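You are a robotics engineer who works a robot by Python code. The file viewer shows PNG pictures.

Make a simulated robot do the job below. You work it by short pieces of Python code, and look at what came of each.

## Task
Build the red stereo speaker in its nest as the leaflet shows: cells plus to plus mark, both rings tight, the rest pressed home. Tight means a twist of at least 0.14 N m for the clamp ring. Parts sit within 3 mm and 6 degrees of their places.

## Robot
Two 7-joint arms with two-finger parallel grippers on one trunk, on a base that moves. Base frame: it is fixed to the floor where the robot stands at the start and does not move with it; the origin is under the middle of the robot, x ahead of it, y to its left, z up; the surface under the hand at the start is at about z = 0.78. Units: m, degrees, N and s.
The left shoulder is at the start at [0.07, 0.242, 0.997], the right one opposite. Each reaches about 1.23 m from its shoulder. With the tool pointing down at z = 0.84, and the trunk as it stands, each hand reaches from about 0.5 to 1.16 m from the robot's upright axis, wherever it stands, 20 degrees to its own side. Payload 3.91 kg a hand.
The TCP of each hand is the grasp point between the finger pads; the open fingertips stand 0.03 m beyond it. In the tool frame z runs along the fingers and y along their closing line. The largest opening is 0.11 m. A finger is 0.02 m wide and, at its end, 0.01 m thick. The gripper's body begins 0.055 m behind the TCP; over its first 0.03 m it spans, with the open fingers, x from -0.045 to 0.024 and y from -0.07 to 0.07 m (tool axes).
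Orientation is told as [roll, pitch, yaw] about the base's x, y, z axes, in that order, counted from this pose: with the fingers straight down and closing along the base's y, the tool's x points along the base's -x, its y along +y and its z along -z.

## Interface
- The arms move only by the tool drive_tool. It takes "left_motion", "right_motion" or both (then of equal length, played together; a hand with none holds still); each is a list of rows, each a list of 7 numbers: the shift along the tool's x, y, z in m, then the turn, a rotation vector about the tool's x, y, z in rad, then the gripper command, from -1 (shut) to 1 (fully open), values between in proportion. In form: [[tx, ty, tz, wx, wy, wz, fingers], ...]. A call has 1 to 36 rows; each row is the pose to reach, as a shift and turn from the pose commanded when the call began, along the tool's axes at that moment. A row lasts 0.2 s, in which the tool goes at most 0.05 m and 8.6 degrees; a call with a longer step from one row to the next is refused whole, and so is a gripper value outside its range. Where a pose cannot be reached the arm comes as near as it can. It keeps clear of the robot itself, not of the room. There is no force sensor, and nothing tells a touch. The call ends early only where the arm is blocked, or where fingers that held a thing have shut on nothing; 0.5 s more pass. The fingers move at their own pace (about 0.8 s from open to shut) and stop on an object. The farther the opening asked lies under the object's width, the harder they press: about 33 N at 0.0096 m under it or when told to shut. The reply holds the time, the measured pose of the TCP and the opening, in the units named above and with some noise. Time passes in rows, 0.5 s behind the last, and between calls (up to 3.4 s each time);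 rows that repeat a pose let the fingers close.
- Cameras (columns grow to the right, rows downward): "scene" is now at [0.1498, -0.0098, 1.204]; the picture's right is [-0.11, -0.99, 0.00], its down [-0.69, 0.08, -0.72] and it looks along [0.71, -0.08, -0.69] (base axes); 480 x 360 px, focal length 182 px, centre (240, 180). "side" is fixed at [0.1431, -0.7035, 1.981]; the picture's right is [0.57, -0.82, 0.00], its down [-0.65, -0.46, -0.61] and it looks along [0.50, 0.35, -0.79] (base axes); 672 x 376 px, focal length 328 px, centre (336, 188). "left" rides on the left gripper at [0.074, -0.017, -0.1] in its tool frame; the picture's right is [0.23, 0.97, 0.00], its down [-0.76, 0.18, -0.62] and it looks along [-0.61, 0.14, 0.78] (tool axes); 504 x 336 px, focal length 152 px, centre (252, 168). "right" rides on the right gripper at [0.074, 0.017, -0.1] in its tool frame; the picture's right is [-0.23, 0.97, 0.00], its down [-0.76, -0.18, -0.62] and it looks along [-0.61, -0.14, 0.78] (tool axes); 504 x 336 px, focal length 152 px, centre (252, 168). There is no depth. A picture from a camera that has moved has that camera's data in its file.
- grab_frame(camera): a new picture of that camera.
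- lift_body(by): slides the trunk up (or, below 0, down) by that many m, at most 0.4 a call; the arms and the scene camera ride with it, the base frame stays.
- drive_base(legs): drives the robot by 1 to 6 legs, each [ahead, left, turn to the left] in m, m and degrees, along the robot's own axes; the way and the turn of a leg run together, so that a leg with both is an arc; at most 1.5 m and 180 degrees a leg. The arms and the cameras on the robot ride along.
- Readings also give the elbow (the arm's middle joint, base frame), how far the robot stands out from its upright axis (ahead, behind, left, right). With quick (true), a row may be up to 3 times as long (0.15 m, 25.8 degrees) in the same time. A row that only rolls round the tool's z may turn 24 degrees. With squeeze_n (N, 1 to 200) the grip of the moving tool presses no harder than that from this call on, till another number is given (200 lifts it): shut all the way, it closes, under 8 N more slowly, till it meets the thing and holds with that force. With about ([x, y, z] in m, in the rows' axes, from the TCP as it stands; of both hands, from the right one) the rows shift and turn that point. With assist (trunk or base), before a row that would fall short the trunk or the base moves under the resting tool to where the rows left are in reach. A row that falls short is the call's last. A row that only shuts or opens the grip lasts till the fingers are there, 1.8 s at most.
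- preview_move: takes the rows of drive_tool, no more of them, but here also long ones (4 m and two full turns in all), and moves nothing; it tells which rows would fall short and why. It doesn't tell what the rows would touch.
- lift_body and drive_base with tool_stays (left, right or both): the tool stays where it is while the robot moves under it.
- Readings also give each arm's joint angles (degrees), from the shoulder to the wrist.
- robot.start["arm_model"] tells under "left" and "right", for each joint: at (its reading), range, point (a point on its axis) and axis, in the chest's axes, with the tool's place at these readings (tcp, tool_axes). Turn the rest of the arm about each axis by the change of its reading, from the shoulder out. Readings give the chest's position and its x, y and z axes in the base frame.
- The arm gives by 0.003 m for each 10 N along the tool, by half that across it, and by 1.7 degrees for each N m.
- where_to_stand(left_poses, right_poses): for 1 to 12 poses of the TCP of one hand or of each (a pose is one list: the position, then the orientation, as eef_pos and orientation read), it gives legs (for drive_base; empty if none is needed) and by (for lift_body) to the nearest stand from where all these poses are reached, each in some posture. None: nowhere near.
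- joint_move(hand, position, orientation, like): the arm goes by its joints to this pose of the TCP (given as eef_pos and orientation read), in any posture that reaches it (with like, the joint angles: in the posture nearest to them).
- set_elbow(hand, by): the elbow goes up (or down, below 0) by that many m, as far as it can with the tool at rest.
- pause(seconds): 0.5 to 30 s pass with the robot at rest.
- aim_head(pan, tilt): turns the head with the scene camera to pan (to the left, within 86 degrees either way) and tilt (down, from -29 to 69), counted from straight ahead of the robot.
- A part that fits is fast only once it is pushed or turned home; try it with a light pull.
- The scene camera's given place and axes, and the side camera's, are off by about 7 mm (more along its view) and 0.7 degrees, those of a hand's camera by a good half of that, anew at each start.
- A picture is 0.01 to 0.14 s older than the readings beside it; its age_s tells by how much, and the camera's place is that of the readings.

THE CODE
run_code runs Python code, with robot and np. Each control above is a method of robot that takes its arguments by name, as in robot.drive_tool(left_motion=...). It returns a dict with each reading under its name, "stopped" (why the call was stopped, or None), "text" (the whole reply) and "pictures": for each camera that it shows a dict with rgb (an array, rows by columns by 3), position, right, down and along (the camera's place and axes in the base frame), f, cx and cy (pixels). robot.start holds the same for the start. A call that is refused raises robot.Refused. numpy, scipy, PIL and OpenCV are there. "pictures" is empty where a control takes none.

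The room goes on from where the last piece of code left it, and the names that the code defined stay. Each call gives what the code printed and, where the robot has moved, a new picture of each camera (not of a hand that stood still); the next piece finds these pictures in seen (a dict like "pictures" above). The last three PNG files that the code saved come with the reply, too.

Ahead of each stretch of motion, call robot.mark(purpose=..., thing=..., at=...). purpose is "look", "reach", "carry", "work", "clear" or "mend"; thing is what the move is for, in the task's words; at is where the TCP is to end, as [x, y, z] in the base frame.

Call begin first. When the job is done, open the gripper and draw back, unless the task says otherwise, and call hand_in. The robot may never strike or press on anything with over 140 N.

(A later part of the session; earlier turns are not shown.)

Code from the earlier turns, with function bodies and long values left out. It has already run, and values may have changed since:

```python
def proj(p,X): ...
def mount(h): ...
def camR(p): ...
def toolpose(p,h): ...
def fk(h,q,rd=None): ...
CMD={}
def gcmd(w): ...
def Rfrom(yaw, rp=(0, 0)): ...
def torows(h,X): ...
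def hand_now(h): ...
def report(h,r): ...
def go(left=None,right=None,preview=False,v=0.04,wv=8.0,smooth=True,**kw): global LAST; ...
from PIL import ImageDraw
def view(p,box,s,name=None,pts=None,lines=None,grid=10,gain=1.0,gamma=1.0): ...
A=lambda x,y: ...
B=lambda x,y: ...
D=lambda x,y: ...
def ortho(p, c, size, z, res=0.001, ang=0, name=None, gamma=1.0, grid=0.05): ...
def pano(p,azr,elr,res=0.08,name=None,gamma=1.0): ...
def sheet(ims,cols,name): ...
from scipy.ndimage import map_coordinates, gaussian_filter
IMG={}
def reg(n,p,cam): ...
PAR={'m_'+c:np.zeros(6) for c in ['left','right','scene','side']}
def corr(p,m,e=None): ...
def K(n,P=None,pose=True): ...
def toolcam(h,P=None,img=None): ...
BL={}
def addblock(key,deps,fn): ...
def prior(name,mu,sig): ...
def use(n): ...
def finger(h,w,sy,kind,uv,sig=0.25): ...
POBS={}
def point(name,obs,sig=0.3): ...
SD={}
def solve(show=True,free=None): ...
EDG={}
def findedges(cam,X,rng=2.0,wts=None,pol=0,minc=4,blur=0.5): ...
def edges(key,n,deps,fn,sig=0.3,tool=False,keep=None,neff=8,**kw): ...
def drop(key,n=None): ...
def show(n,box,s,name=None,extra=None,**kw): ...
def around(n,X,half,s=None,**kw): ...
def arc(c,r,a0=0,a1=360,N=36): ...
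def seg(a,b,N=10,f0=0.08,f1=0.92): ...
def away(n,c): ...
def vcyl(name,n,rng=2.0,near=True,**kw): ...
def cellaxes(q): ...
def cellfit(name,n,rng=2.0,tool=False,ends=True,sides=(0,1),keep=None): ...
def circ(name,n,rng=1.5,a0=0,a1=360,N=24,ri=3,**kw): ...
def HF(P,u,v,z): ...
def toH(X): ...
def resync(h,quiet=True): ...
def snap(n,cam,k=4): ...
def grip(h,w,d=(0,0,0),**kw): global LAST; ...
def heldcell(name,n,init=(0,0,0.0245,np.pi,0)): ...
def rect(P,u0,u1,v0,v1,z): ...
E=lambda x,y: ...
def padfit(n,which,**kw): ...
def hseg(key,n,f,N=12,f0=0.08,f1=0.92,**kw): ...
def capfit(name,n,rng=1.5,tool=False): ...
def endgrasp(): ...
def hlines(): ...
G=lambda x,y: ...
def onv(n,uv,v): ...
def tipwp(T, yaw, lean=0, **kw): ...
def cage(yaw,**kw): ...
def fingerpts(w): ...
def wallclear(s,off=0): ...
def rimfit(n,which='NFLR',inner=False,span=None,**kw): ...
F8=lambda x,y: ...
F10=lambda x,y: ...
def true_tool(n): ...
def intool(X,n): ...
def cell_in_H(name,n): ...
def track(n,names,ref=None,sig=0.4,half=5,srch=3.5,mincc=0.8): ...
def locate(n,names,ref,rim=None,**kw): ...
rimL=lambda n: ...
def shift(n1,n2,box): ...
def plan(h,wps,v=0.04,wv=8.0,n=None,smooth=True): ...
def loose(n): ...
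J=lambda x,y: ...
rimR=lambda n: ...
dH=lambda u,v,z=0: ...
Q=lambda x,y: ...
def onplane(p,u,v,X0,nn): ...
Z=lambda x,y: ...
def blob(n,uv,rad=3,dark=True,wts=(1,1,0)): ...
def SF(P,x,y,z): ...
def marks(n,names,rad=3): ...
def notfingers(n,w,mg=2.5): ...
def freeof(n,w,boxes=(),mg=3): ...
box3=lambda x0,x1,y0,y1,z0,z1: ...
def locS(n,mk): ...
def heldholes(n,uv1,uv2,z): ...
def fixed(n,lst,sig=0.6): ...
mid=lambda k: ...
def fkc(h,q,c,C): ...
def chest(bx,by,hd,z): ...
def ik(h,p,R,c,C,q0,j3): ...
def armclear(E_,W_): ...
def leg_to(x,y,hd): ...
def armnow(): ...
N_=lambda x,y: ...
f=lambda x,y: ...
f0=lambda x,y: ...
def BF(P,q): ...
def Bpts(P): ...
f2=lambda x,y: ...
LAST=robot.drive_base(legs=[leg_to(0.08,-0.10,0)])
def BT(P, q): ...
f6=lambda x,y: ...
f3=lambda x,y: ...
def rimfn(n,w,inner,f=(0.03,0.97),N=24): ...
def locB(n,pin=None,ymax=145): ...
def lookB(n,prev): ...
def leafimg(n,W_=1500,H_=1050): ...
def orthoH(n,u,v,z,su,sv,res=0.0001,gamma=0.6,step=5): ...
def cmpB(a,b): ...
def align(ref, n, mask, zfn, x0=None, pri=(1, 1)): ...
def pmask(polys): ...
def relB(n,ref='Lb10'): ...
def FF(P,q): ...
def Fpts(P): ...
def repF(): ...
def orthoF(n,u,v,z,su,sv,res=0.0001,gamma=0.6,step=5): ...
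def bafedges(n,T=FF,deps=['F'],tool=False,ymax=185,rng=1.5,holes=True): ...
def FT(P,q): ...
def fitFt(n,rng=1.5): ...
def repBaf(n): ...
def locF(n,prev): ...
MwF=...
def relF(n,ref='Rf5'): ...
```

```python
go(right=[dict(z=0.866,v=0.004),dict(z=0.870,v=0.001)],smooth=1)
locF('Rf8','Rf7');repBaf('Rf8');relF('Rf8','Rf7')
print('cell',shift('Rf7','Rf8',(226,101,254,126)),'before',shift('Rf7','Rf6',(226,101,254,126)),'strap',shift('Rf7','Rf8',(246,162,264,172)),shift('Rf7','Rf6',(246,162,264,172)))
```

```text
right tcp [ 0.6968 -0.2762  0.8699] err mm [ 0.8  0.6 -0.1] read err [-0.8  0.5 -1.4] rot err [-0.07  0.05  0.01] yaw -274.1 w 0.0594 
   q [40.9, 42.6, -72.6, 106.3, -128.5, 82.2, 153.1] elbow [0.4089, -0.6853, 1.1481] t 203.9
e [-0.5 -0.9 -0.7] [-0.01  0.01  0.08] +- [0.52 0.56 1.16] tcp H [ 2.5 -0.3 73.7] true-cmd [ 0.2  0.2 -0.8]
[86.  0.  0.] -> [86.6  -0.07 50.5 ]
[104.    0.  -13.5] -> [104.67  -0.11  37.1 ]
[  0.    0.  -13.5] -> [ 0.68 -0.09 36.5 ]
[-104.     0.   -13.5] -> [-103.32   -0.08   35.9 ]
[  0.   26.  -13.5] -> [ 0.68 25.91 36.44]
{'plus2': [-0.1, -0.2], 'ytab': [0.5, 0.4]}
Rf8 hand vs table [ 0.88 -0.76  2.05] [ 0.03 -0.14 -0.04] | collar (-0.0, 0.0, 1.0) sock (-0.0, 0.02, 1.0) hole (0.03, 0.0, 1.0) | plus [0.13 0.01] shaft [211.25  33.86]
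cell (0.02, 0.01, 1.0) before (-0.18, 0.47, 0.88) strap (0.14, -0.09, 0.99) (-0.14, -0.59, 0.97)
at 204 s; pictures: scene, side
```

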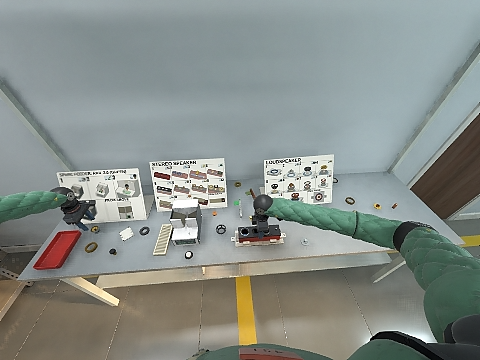

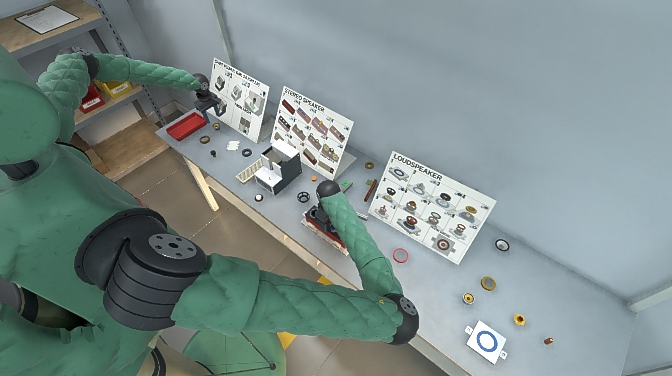

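```python
def bestviews(X,k=12,cams=('left','right')):
    out=[]
    for n in IMG:
        if n[0]=='t' or IMG[n]['cam'] not in cams: continue
        c=K(n);d=X-c['position'];z=d@c['along'];uv=proj(c,X)
        if z>0 and 5<uv[0]<499 and 5<uv[1]<331 and not (uv[1]>185 and 90<uv[0]<400): out.append((round(c['f']/z/1000,2),n,int(np.degrees(np.arctan2(np.hypot(*d[:2]),-d[2])))))
    return sorted(out)[::-1][:k]
bl=bestviews(PAR['drvL'][:3]);br=bestviews(PAR['drvR'][:3]);print(bl,br)
ims=[]
for L,X in ((bl[:8],PAR['drvL'][:3]),(br[:4],PAR['drvR'][:3])):
    for s_,n,a in L:
        h=int(s_*38)+2;im=around(n,X-[0,0,0.008],h,s=230/h,gamma=0.8,grid=0);ImageDraw.Draw(im).text((5,5),n+' %d'%a,fill=(255,0,0));ims.append(im)
sheet(ims,4,'a.png')
```

```text
[(np.float64(1.88), 'L17', 48), (np.float64(1.85), 'L16', 48), (np.float64(1.33), 'L15', 39), (np.float64(0.81), 'Ld1', 23), (np.float64(0.75), 'Lb1', 58), (np.float64(0.62), 'L2', 51), (np.float64(0.45), 'Lb0', 38), (np.float64(0.45), 'L24', 38), (np.float64(0.42), 'Lb5', 31), (np.float64(0.4), 'Lb4', 35), (np.float64(0.35), 'l1', 39), (np.float64(0.35), 'l0', 39)] [(np.float64(0.77), 'R2', 15), (np.float64(0.6), 'Rf1', 46), (np.float64(0.56), 'R18', 38), (np.float64(0.45), 'r1', 58), (np.float64(0.45), 'r0', 57), (np.float64(0.25), 'Rb5', 29), (np.float64(0.24), 'L17', 85), (np.float64(0.24), 'L16', 85), (np.float64(0.22), 'L15', 83)]
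at 204 s; pictures: a.png
```

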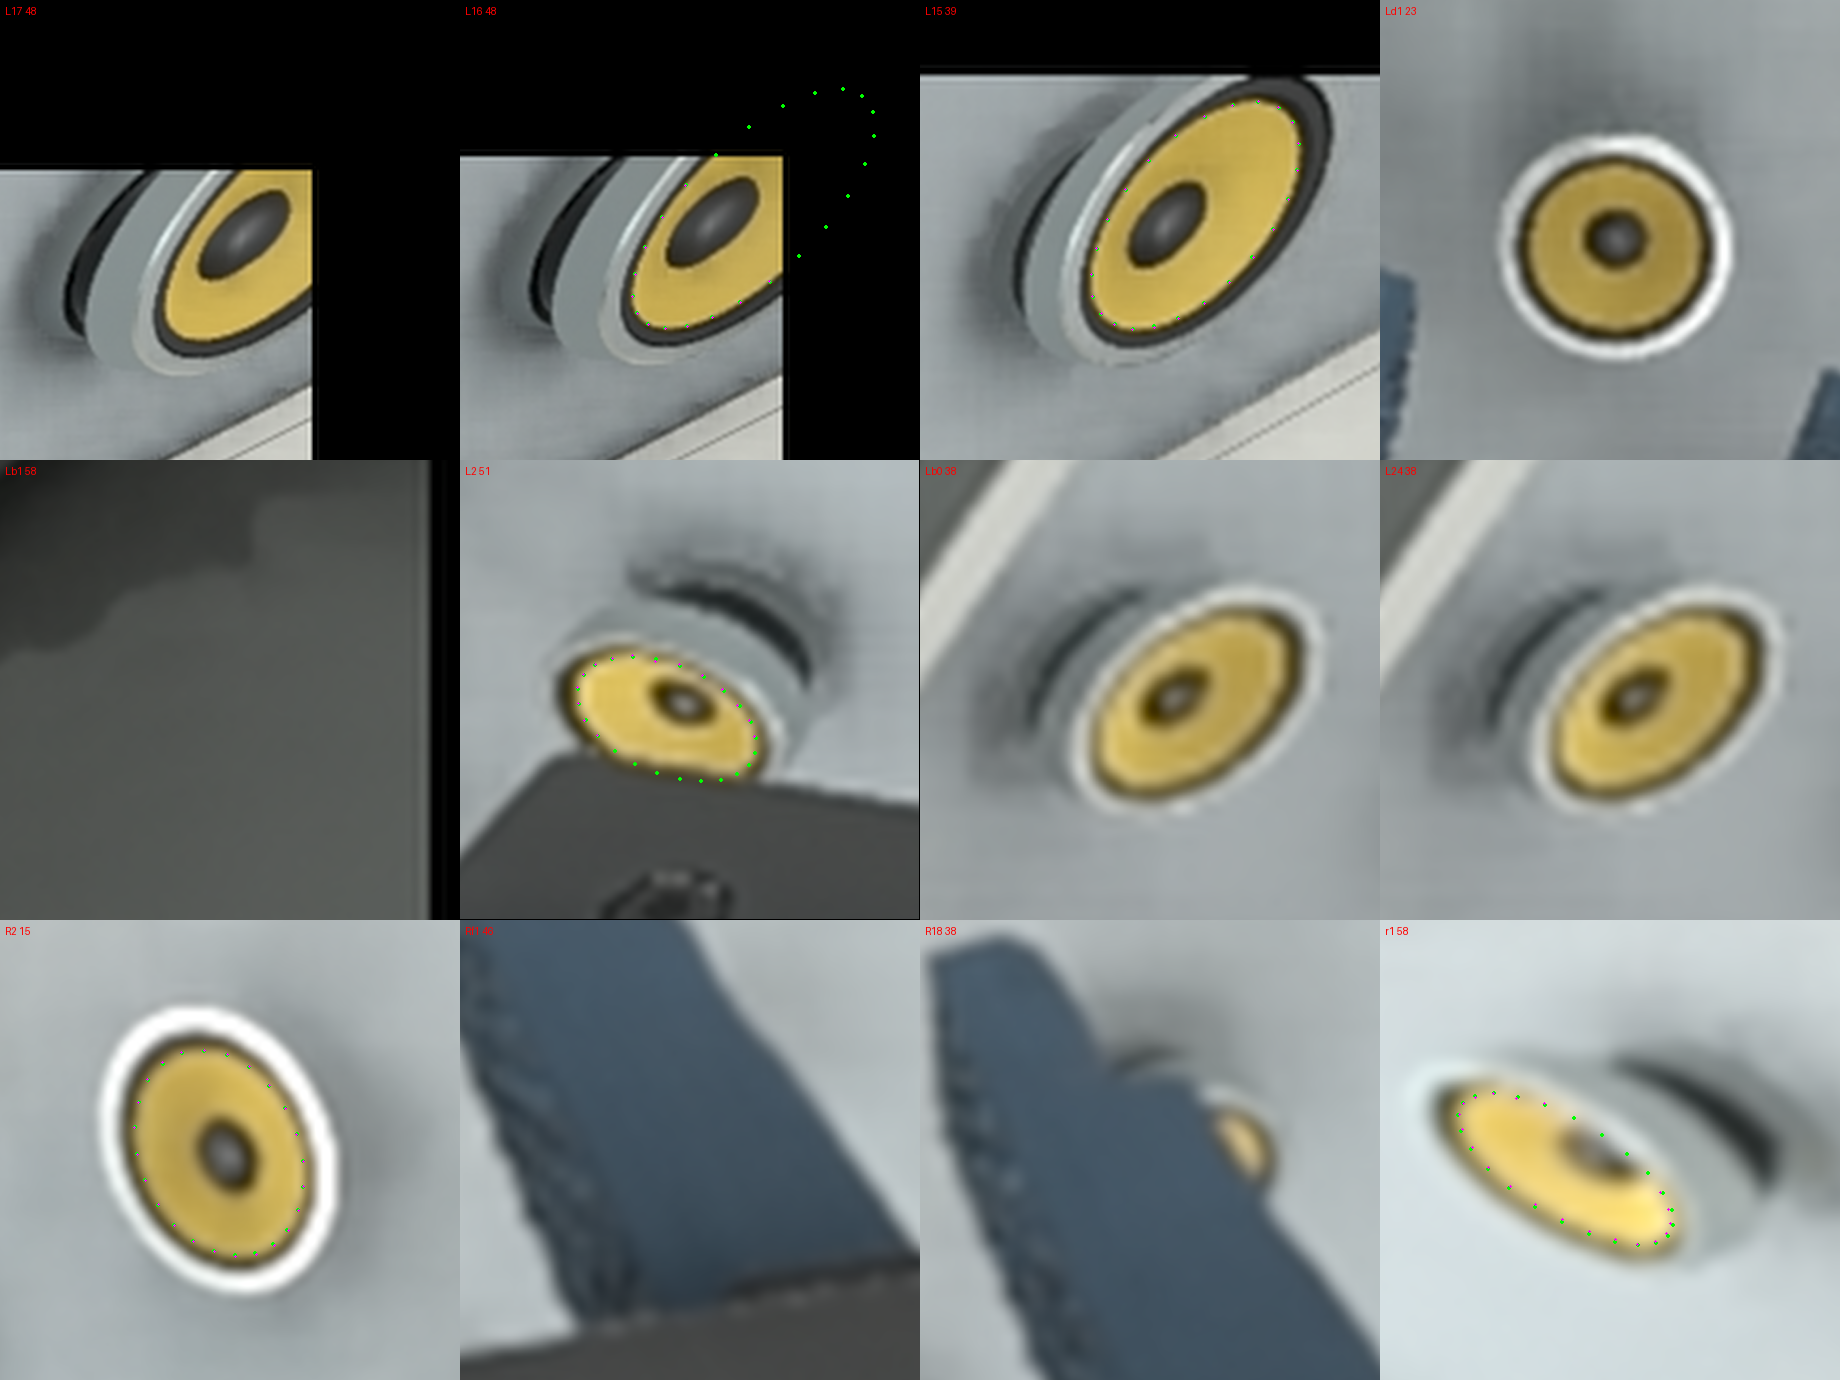

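```python
def orthoC(n,X,half=0.04,res=0.000125,gamma=0.9,step=5):
    X=np.asarray(X)[:3];d=K(n)['position']-X;a=np.degrees(np.arctan2(d[1],d[0]));im=ortho(K(n),X,(2*half,2*half),X[2],res,a,gamma=gamma);D=ImageDraw.Draw(im)
    for s in range(-100,100,step):
        x=im.width/2+s/1000/res;y=im.height/2-s/1000/res
        D.line([(x,0),(x,8)],fill=(255,0,0));D.text((x+2,8),str(s),fill=(255,0,0));D.line([(im.width/2-4,y),(im.width/2+4,y)],fill=(255,0,0));D.text((5,y-5),str(s),fill=(255,0,0))
    D.text((im.width-220,im.height-14),'%s dist %.0f h %.0f'%(n,np.hypot(*d[:2])*1000,d[2]*1000),fill=(255,0,0));return im
print(bestviews(PAR['ringL'][:3]),bestviews(PAR['ringR'][:3]))
sheet([orthoC(n,PAR['drvL']) for n in ('L16','L15','Ld1')]+[orthoC(n,PAR['ringR']) for n in ('R4','Rf2')]+[orthoC('Ld1',PAR['ringL'])],3,'a.png')
```

```text
[(np.float64(0.75), 'Ld1', 32), (np.float64(0.43), 'Lb0', 45), (np.float64(0.43), 'L24', 45), (np.float64(0.4), 'l1', 33), (np.float64(0.39), 'l0', 33), (np.float64(0.39), 'Lb4', 42), (np.float64(0.36), 'Lb5', 27), (np.float64(0.29), 'L4', 43)] [(np.float64(1.2), 'R5', 37), (np.float64(1.2), 'R4', 37), (np.float64(0.95), 'R3', 28), (np.float64(0.72), 'Rf3', 67), (np.float64(0.72), 'Rf2', 67), (np.float64(0.57), 'R2', 20), (np.float64(0.56), 'Rf1', 54), (np.float64(0.52), 'R18', 47), (np.float64(0.4), 'R9', 77), (np.float64(0.4), 'R8', 77), (np.float64(0.4), 'R17', 77), (np.float64(0.4), 'R16', 77)]
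at 204 s; pictures: a.png
```

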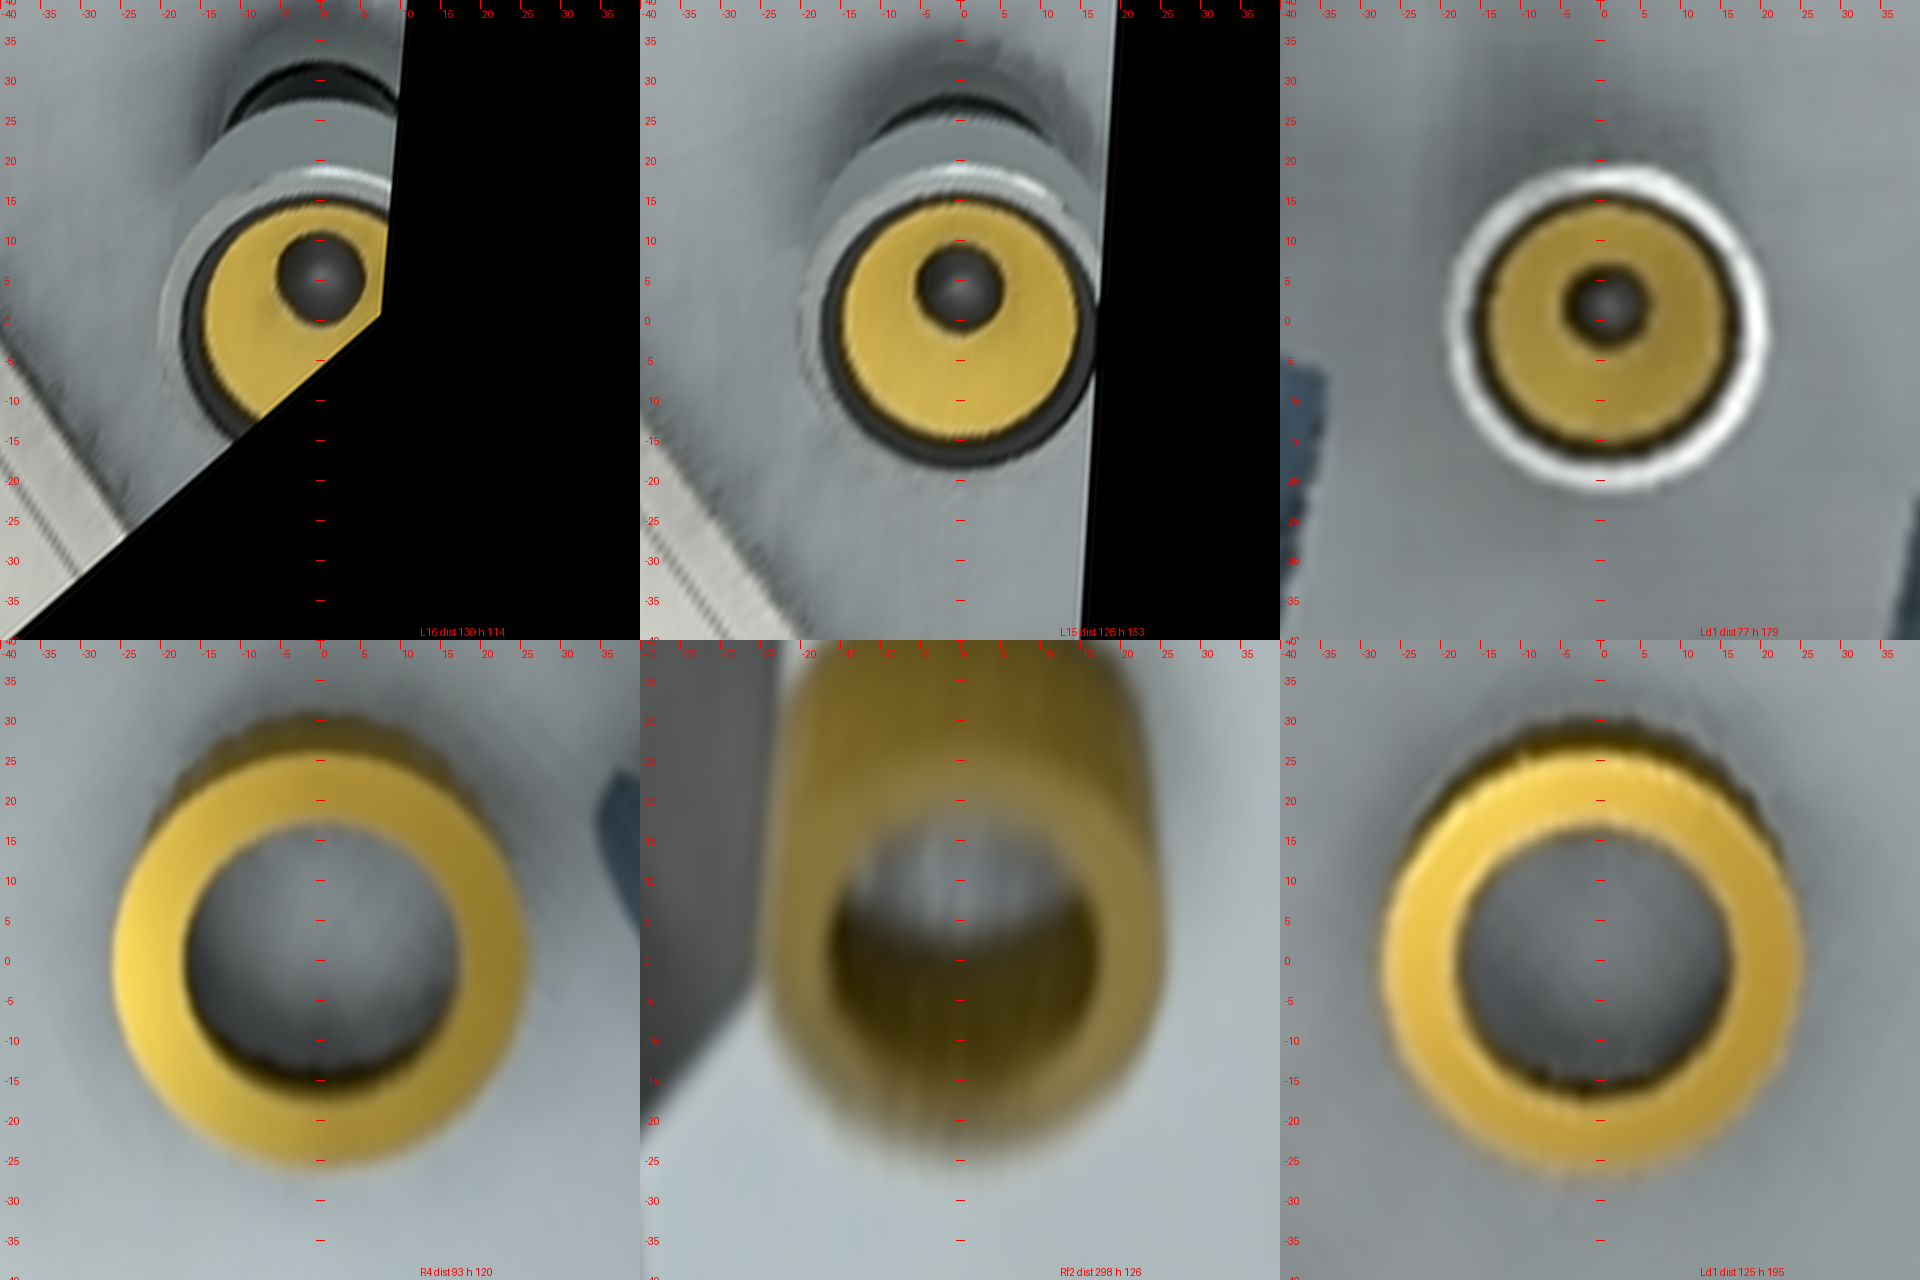

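```python
PAR['Dd']=np.array([0.0198,0.0008,0.0172]);prior('Dd',PAR['Dd'],[.0004,.0005,.0005])
def drvfit(n,nm,rng=2.0,keep=None,outer=True):
    circ(nm,n,rng=rng,wts=(0.5,0.5,0),pol=1,keep=keep)
    edges(nm+'_su',n,[nm,'Dd'],lambda P:arc(P[nm][:3]+[0,0,P['Dd'][1]],P['Dd'][2],0,360,24),wts=(.3,.6,.1),pol=-1,rng=min(rng,1.2),keep=keep)
    a=away(n,PAR[nm])
    if outer: edges(nm+'_fl',n,[nm,'Dd'],lambda P:arc(P[nm][:3]+[0,0,P['Dd'][1]],P['Dd'][0],0,360,24),wts=(.3,.6,.1),pol=1,rng=min(rng,1.2),keep=keep)
loose('Ld1')
for it in range(3): drvfit('Ld1','drvL');solve(False,free=['e_Ld1'])
t,R=true_tool('Ld1');off=t-CMD['left']['p'];print(PAR['e_Ld1'][:3]*1000,off*1000,PAR['drvL'],{k[1]:np.round(np.mean(b[1](PAR)),2) for k,b in BL.items() if isinstance(k,tuple) and k[0]=='e' and k[-1]=='Ld1'})
around('Ld1',PAR['drvL'][:3],24,s=16,name='a.png',gamma=0.8)
```

```text
[ 0.7257 -0.0548 -0.8788] [ 0.1647  0.4455 -2.4191] [0.863  0.5961 0.8086 0.0144] {'drvL_c3_0': np.float64(0.06), 'drvL_su': np.float64(-0.21), 'drvL_fl': np.float64(0.23)}
at 204 s; pictures: a.png
```

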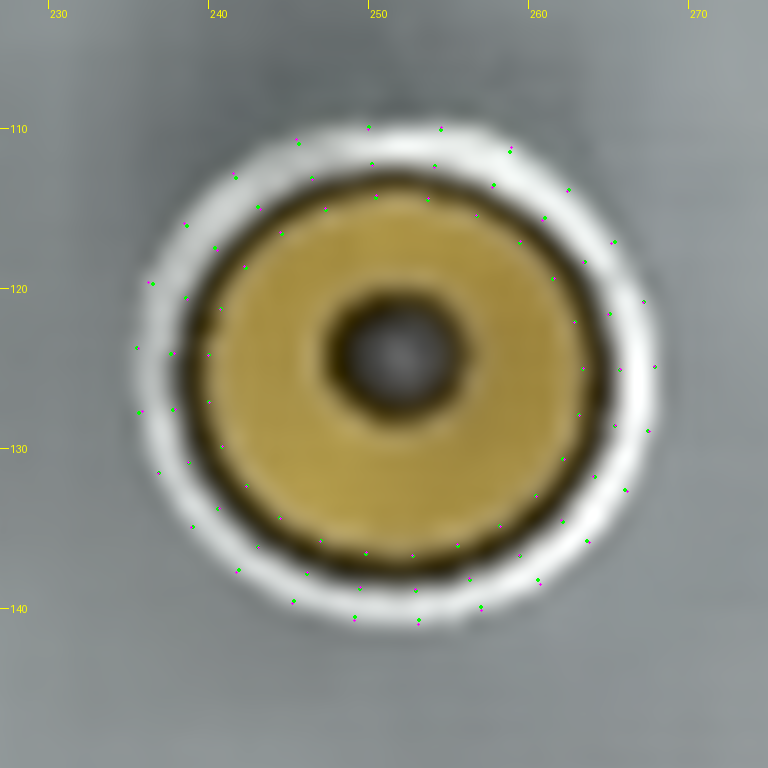

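```python
T=np.r_[PAR['drvL'][:2]-off[:2],0.8364]
robot.mark(purpose='reach',thing='driver',at=T.tolist())
go(left=[dict(p=T+[0,0,0.012],v=0.012),dict(p=T,v=0.006,w=0.052)],right=[dict(d=dH(-0.0004,0.0003,0),z=0.867,v=0.0015),dict(t=0.6),dict(w=0.072,t=1.5),dict(t=1)],smooth=1)
snap('Ld2','left',8);snap('Rf9','right',8)
loose('Ld2');PAR['e_Ld2']=PAR['e_Ld1'].copy()
for it in range(3): drvfit('Ld2','drvL',rng=[2.5,1.5,1][it]);solve(False,free=['e_Ld2'])
print(PAR['e_Ld2'][:3]*1000,SD['e_Ld2'][:3]*1000,'flange top in tool',intool(PAR['drvL'][:3]+[0,0,0.0008],'Ld2')*1000,{k[1]:np.round(np.mean(b[1](PAR)),2) for k,b in BL.items() if isinstance(k,tuple) and k[0]=='e' and k[-1]=='Ld2'})
around('Ld2',PAR['drvL'][:3],50,s=9,name='a.png',gamma=0.8);relF_=align('Rf7','Rf9',MwF,0.787);print(relF_,shift('Rf7','Rf9',(226,101,254,126)),shift('Rf7','Rf9',(225,137,256,148)))
```

```text
left tcp [0.8632 0.596  0.8348] err mm [ 0.4  0.4 -1.6] read err [ 1.  -1.7 -2.1] rot err [-0.29 -0.09 -0.03] yaw 86.1 w 0.0512 
   q [71.9, 56.5, -115.2, 59.2, -76.3, 49.9, -92.4] elbow [0.4623, 0.5675, 1.3432] t 206.7
right tcp [ 0.6979 -0.2756  0.8682] err mm [1.6 0.9 1.2] read err [0.7 0.6 0.5] rot err [-0.09  0.18  0.06] yaw -274.1 w 0.0726 
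   q [40.9, 42.4, -72.6, 106.0, -128.5, 82.4, 153.1] elbow [0.4106, -0.6884, 1.1468] t 206.7
[ 0.8459  0.7981 -0.183 ] [0.3968 0.3308 0.4914] flange top in tool [ 0.6747  1.1396 25.1796] {'drvL_c3_0': np.float64(0.09), 'drvL_su': np.float64(-0.16), 'drvL_fl': np.float64(0.13)}
(array([-0.3067, -0.1905,  0.4242]), array([-0.1118,  0.0144, -0.0404])) (-0.09, 0.54, 0.84) (0.05, -0.37, 0.99)
at 207 s; pictures: scene, right, left, side, a.png
```

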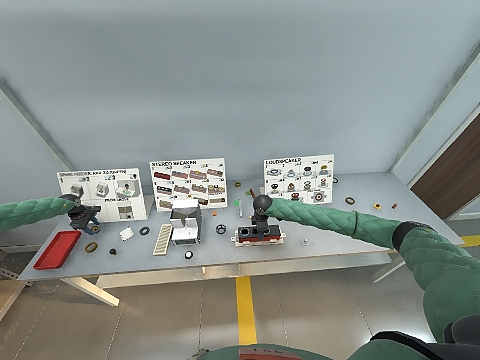

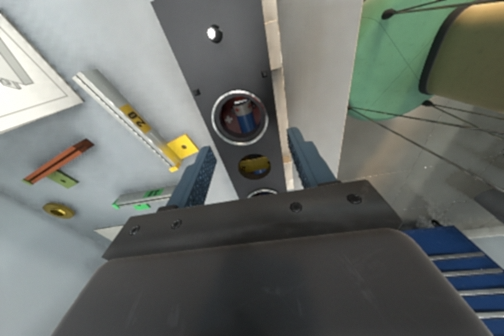

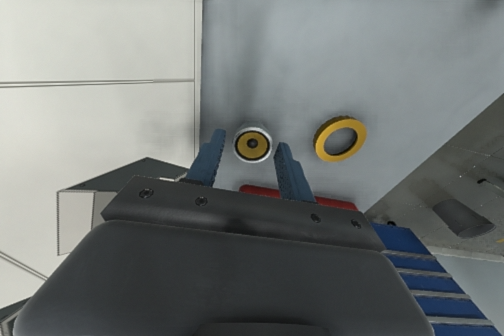

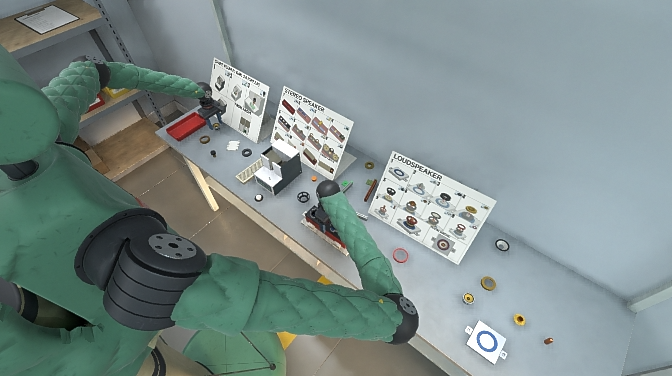

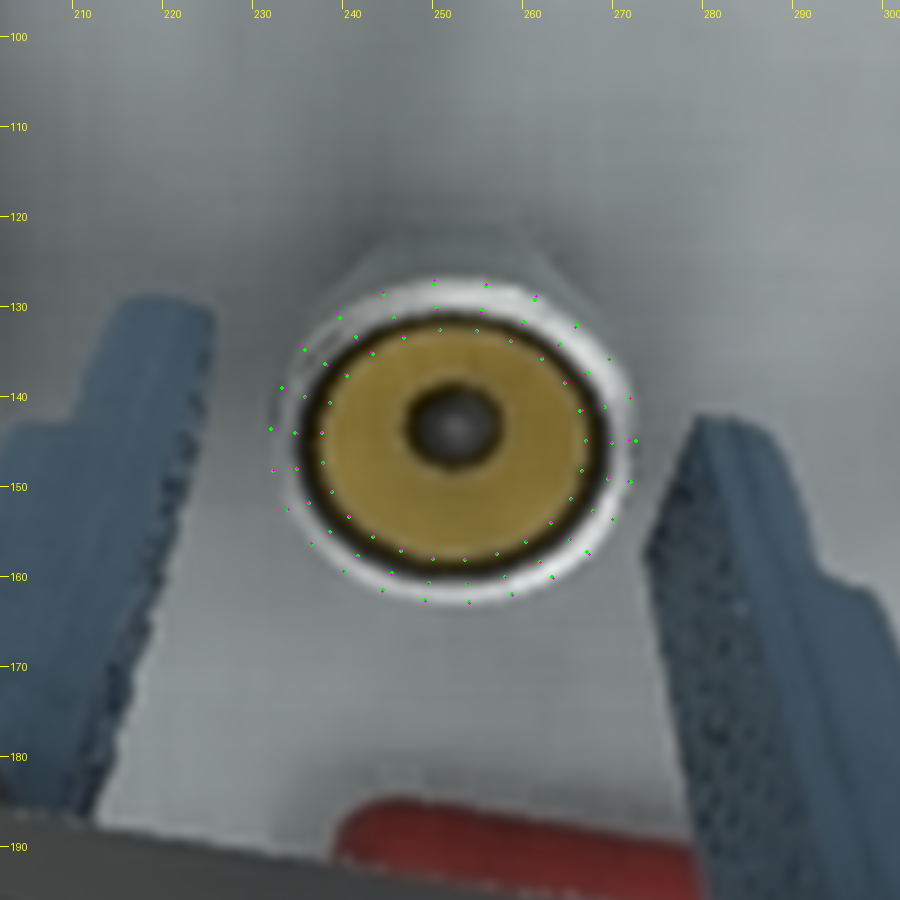

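```python
grip('left',0.0,CMD['left']['R']@np.array([0.0006,0.0011,0]))
snap('Ld3','left',8)
if 0.036<LAST['left_width']<0.042:
    T=HF(PAR,-0.0742,0,0);T[2]=0.910
    robot.mark(purpose='carry',thing='driver',at=[float(T[0]),float(T[1]),0.878])
    WL=[dict(d=[-0.002,-0.003,0.03],v=0.015),dict(p=[0.80,0.27,1.01],yaw=98),dict(p=[0.735,-0.04,1.01],yaw=110),dict(p=T+[0.002,0.008,0.025],yaw=116.1,v=0.035),dict(p=T,v=0.014)]
    WR=[dict(d=[0,0,0.045],v=0.02),dict(p=[0.735,-0.76,0.915],yaw=-200,w=0.06),dict(p=[PAR['drvR'][0],PAR['drvR'][1],0.882],yaw=-184,w=0.056,v=0.03),dict(t=7)]
    go(left=WL,right=WR,preview=True);go(left=WL,right=WR)
    snap('Ld4','left',8);snap('Rd1','right',8)
    view(K('Ld4'),np.array([150,0,370,200]),5,'a.png',gamma=0.75)
    around('Rd1',PAR['drvR'][:3],50,s=7,name='b.png',gamma=0.8)
```

```text
left tcp [0.8611 0.595  0.8352] err mm [-0.6 -0.1 -1.2] read err [ 0.3 -1.1 -1.1] rot err [-0.1  -0.13 -0.07] yaw 86.1 w 0.0383 
   q [72.1, 56.7, -115.3, 59.7, -76.8, 49.7, -91.9] elbow [0.4632, 0.5706, 1.3497] t 207.7
28 rows: every row is in reach
left tcp [ 0.7016 -0.1992  0.9109] err mm [-0.2  1.4  0.9] read err [-1.3 -0.3 -0.6] rot err [-0.    0.06 -0.07] yaw 116.1 w 0.0383 
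   q [77.3, 16.5, -114.6, 98.8, -108.5, 64.6, 26.8] elbow [0.6621, 0.2509, 1.332] t 214.3
right tcp [ 0.7485 -0.8567  0.8839] err mm [1.  1.4 1.9] read err [0.6 1.1 1.8] rot err [-0.2   0.14  0.17] yaw -184.0 w 0.0562 
   q [46.8, 68.8, -72.9, 73.3, -98.0, 63.0, 6.3] elbow [0.2961, -0.8383, 1.3123] t 214.3
at 214 s; pictures: scene, right, left, side, a.png, b.png
```

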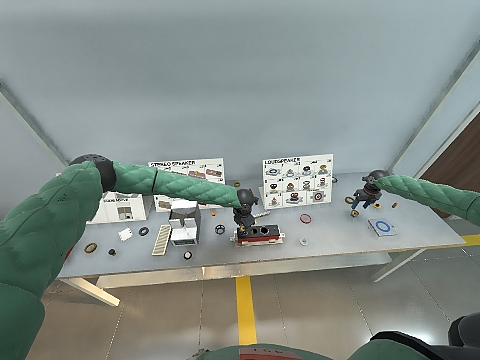

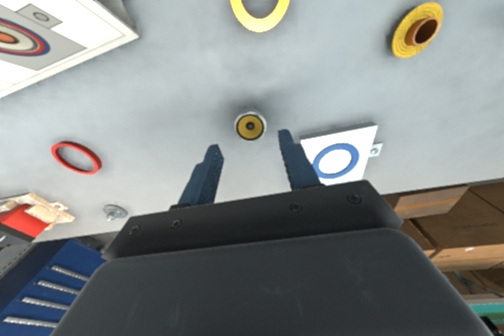

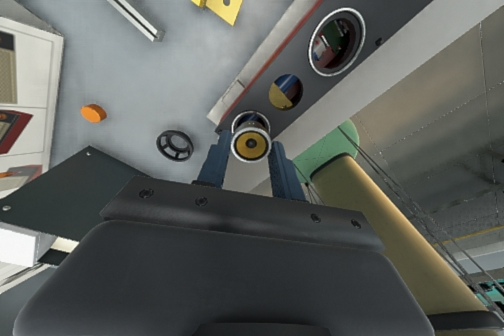

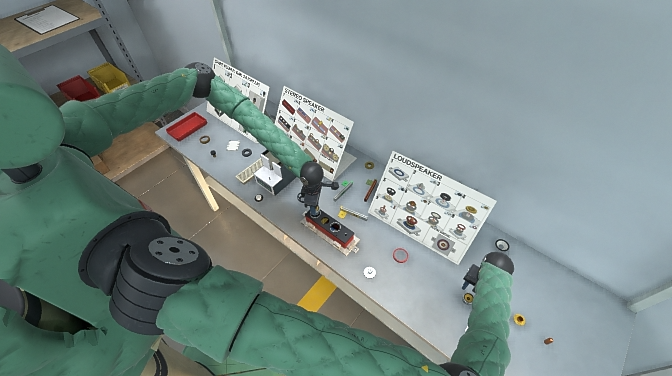

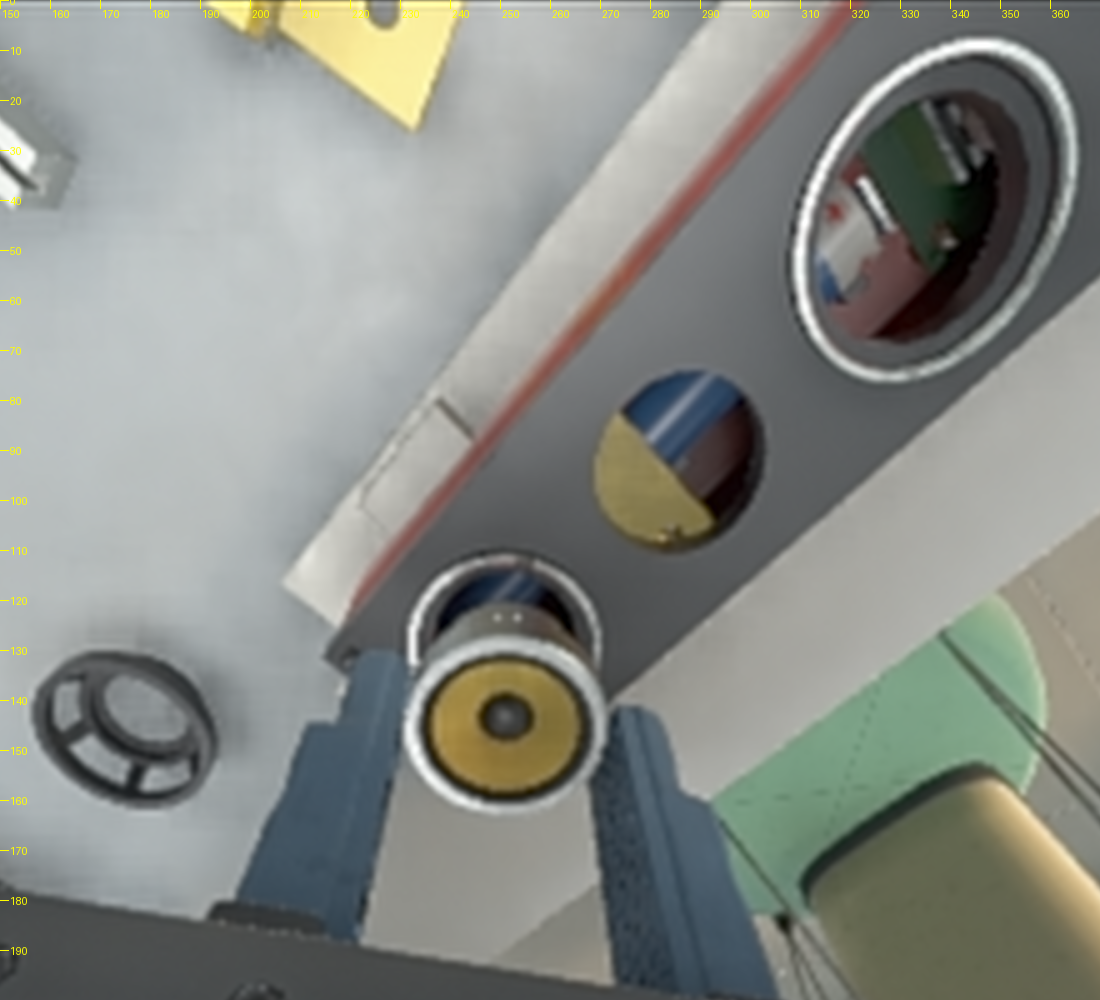

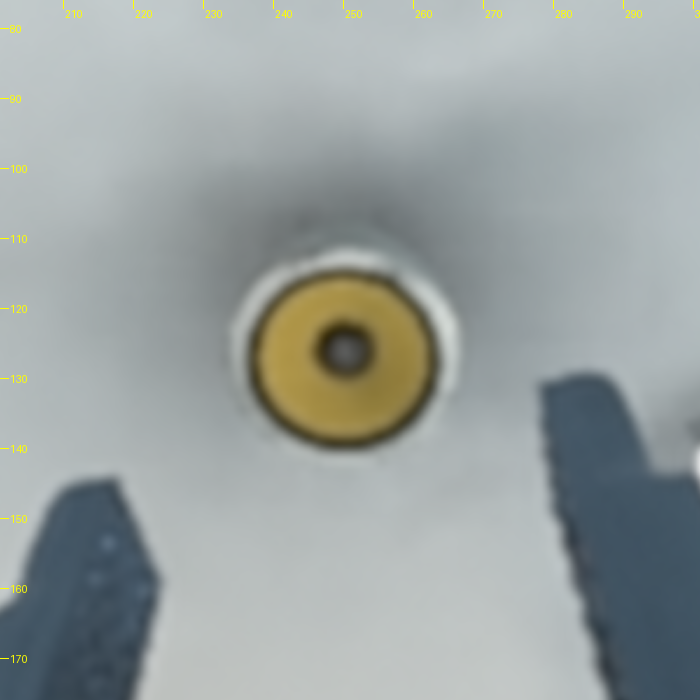

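```python
PAR['G']=np.r_[HF(PAR,0,0,0.0481),PAR['H'][3]]
def GF(P,q):
    b=P['G'];a=b[3];q=np.asarray(q,float);return b[:3]+q@np.array([[np.sin(a),-np.cos(a),0],[np.cos(a),np.sin(a),0],[0,0,1]])
toG=lambda X:toH(X)-[0,0,0.0481]
def cylpts(r,z0,z1): return np.vstack([arc((0,0,z),r,0,360,24)[:,0] for z in (z0,z1)])
def ridge(key,n,deps,fn,keep,rng=2.0,sig=0.25,tool=False,pol=1):
    h=IMG[n]['cam'];camf=(lambda P:toolcam(h,P,n)) if tool else (lambda P:K(n,P));cam=camf(PAR);X=fn(PAR)
    u=proj(cam,X[:,0]);t=proj(cam,X[:,1])-u;t/=np.linalg.norm(t,axis=1)[:,None];nn=np.stack([t[:,1],-t[:,0]],1)
    a=pol*gaussian_filter(cam['rgbf']@np.array([.3,.6,.1],np.float32),0.6);s=np.arange(-rng,rng+.01,0.05);q=u[:,None]+s[None,:,None]*nn[:,None]-.5
    pr=map_coordinates(a,[q[...,1],q[...,0]],order=3,mode='nearest');j=pr.argmax(1);m=u+s[j][:,None]*nn
    ok=(pr.max(1)-np.maximum(pr[:,0],pr[:,-1])>6)&(u[:,0]>3)&(u[:,1]>3)&(u[:,0]<500)&keep(m)&(((X[:,0]-cam['position'])@cam['along'])>0.02)
    if ok.sum()==0: BL.pop(('e',key,n),None);EDG.pop((key,n),None);return 0
    sg=sig*np.sqrt(max(1,ok.sum()/10))
    addblock(('e',key,n),(['m_'+h] if tool else use(n))+list(deps),lambda P:((proj(camf(P),fn(P)[ok,0])-m[ok])*nn[ok]).sum(1)/sg);EDG[(key,n)]=(m[ok],fn,camf);return ok.sum()
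def resid(n): return {k[1]:(round(float(np.mean(b[1](PAR))),2),round(float(np.std(b[1](PAR))),2)) for k,b in BL.items() if isinstance(k,tuple) and k[0]=='e' and k[-1]==n}
UC={'a':PAR['Fe'][0]+PAR['Fe'][1],'b':PAR['Fe'][0]-PAR['Fe'][1],'t':PAR['Fe'][0]};RC=(PAR['Fe'][2]+PAR['Fe'][3])/2
def locG(n,w,held=(),collars='ab',tw=True,prev=None,extra=None,r0=3,sides=True,quiet=False):
    h=IMG[n]['cam'];loose(n);prior('e_'+n,np.zeros(6),[.002,.002,.0012,.002,.002,.005]);drop('G_',n)
    if prev is not None: PAR['e_'+n]=PAR['e_'+prev].copy()
    kp=freeof(n,w,held,mg=2);cv_=toG(K(n)['position'])
    for it in range(3):
        rg=[r0,2,1.5][it]
        for c in collars: ridge('G_c'+c,n,[],lambda P,c=c:GF(P,arc((UC[c],0,P['Fe'][4]),RC,0,360,48)),kp,rng=rg)
        if extra: extra(n,kp,rg)
        if it or not (collars or extra):
            if tw: edges('G_tw',n,[],lambda P:GF(P,arc((UC['t'],0,0),P['Fe'][5],0,360,24)),keep=kp,rng=1.2,sig=0.5)
            for s in (1,-1):
                if sides and s*cv_[1]<0.03: edges('G_s%d'%s,n,[],lambda P,s=s:GF(P,seg((-.1,s*0.03,0),(.1,s*0.03,0),30)),wts=(.3,.6,.1),keep=kp,rng=rg,minc=10)
        solve(False,free=['e_'+n])
    t,R=true_tool(n)
    if not quiet: print(n,'e',np.round(PAR['e_'+n][:3]*1000,1),np.round(np.degrees(PAR['e_'+n][3:]),2),'+-',np.round(SD['e_'+n][:3]*1000,2),resid(n))
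    print('   tcp G',np.round(toG(t)*1000,2),'true-cmd',np.round((toH(t)-toH(CMD[h]['p']))*1000,2));return t,R
def drvtool(n,x0=(0,0,0.026)):
    PAR['Dt']=np.array(x0,float);prior('Dt',x0,[.002,.0005,.001]);drop('Dt_')
    for it in range(3):
        edges('Dt_c',n,['Dt'],lambda P:arc(P['Dt'],0.0144,0,360,24),tool=True,wts=(.5,.5,0),pol=-1,rng=[2.5,1.2,1.2][it])
        if it: edges('Dt_s',n,['Dt'],lambda P:arc(P['Dt']-[0,0,0.0008],0.0172,0,360,24),tool=True,wts=(.3,.6,.1),pol=1,rng=1.2)
        solve(False,free=['Dt'])
    print('flange top in tool',np.round((PAR['Dt']-[0,0,0.0008])*1000,2));return PAR['Dt']-[0,0,0.0008]
HD=[cylpts(0.02,0.025,0.035),cylpts(0.016,0.035,0.054)]
d=drvtool('Ld4');t,R=locG('Ld4',0.039,HD);print('driver top - collar',np.round((toG(t+R@d)-[UC['b'],0,0])*1000,2))
show('Ld4',np.array([200,0,380,180]),5,'a.png',gamma=0.75)
loose('Rd1')
for it in range(3): drvfit('Rd1','drvR',outer=False);solve(False,free=['e_Rd1'])
offR=true_tool('Rd1')[0]-CMD['right']['p'];print('right',PAR['e_Rd1'][:3]*1000,offR*1000,resid('Rd1'))
```

```text
flange top in tool [ 0.19  0.07 25.56]
Ld4 e [-0.4 -1.7 -0.8] [ 0.02 -0.03 -0.11] +- [0.33 0.37 0.24] {'Dt_c': (-0.1, 0.27), 'Dt_s': (0.14, 0.28), 'G_ca': (0.25, 0.25), 'G_cb': (0.17, 0.23), 'G_tw': (0.17, 0.35), 'G_s-1': (0.05, 0.1)}
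   tcp G [-73.98  -0.45  66.43] true-cmd [ 0.22 -0.45  0.02]
driver top - collar [ 0.39 -0.43 40.88]
right [ 0.8235 -1.6255  0.4143] [ 1.8459 -0.2778  2.256 ] {'drvR_c3_0': (0.16, 0.14), 'drvR_su': (-0.25, 0.16)}
at 214 s; pictures: a.png
```

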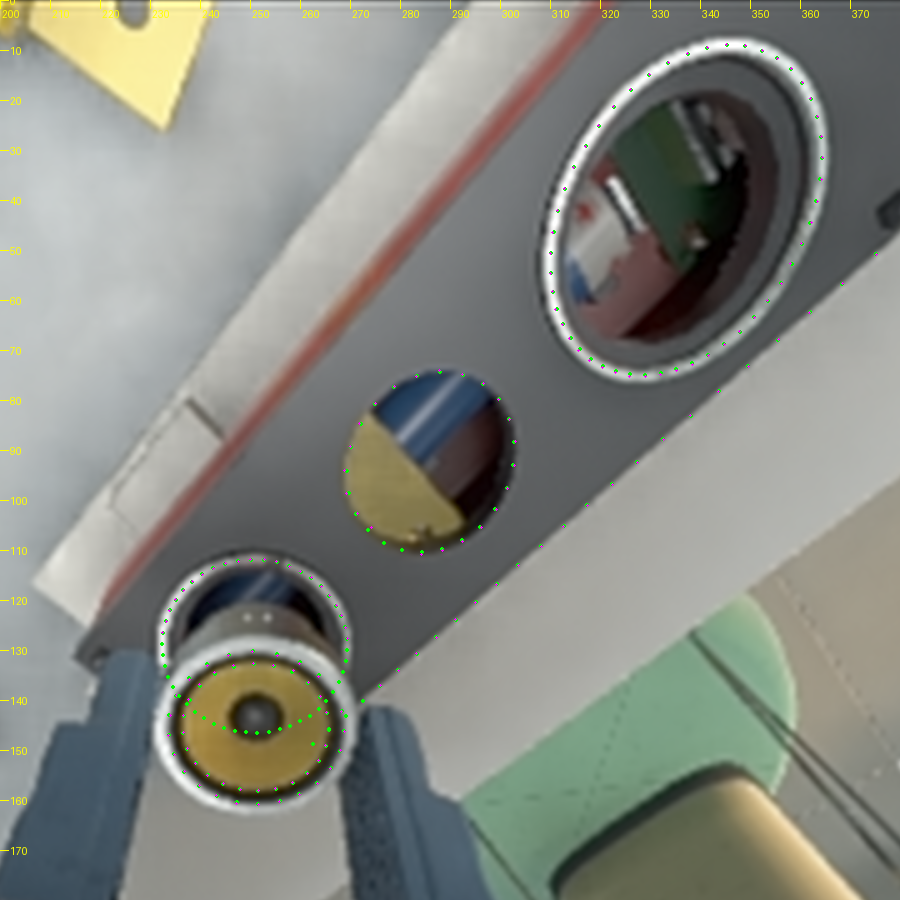

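```python
T=np.r_[PAR['drvR'][:2]-offR[:2],0.8328]
go(left=[dict(d=dH(-0.0004,0.0004,-0.006),v=0.005),dict(d=[0,0,-0.018],v=0.005)],right=[dict(p=T+[0,0,0.012],v=0.012),dict(p=T,v=0.006,w=0.052)])
snap('Ld5','left',8);snap('Rd2','right',8)
d=drvtool('Ld5');t,R=locG('Ld5',0.039,HD,prev='Ld4');print('driver top - collar',np.round((toG(t+R@d)-[UC['b'],0,0])*1000,2))
show('Ld5',np.array([200,0,400,180]),5,'a.png',gamma=0.75)
loose('Rd2');PAR['e_Rd2']=PAR['e_Rd1'].copy()
for it in range(3): drvfit('Rd2','drvR',rng=[2.5,1.5,1][it],outer=False);solve(False,free=['e_Rd2'])
print(PAR['e_Rd2'][:3]*1000,'right: flange top in tool',intool(PAR['drvR'][:3]+[0,0,0.0008],'Rd2')*1000,resid('Rd2'))
```

```text
left tcp [ 0.7025 -0.1994  0.8857] err mm [ 0.3  0.8 -0.3] read err [ 0.  -0.5  0.5] rot err [ 0.02  0.02 -0.1 ] yaw 116.1 w 0.0383 
   q [76.1, 15.7, -115.7, 96.7, -109.3, 63.0, 26.3] elbow [0.6569, 0.2467, 1.3175] t 216.2
right tcp [ 0.747  -0.8568  0.8326] err mm [ 1.4  1.1 -0.2] read err [ 1.   1.5 -0.7] rot err [0.02 0.15 0.24] yaw -184.0 w 0.0526 
   q [44.5, 65.7, -73.2, 68.6, -97.8, 59.7, 4.5] elbow [0.3068, -0.8245, 1.2856] t 216.2
flange top in tool [ 0.21  0.05 25.51]
Ld5 e [ 0.2 -1.7 -0.8] [-0.  -0.  -0.1] +- [0.3  0.35 0.31] {'Dt_c': (-0.1, 0.29), 'Dt_s': (0.13, 0.29), 'G_ca': (0.06, 0.38), 'G_tw': (0.26, 0.33), 'G_s-1': (0.01, 0.13)}
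   tcp G [-73.85   1.06  41.37] true-cmd [ 0.75  0.66 -1.04]
driver top - collar [ 0.53  1.12 15.86]
[ 0.3383 -1.4254  0.1012] right: flange top in tool [ 0.1464 -0.0188 23.2242] {'drvR_c3_0': (0.33, 0.21), 'drvR_su': (-0.32, 0.19)}
at 216 s; pictures: scene, right, left, side, a.png
```

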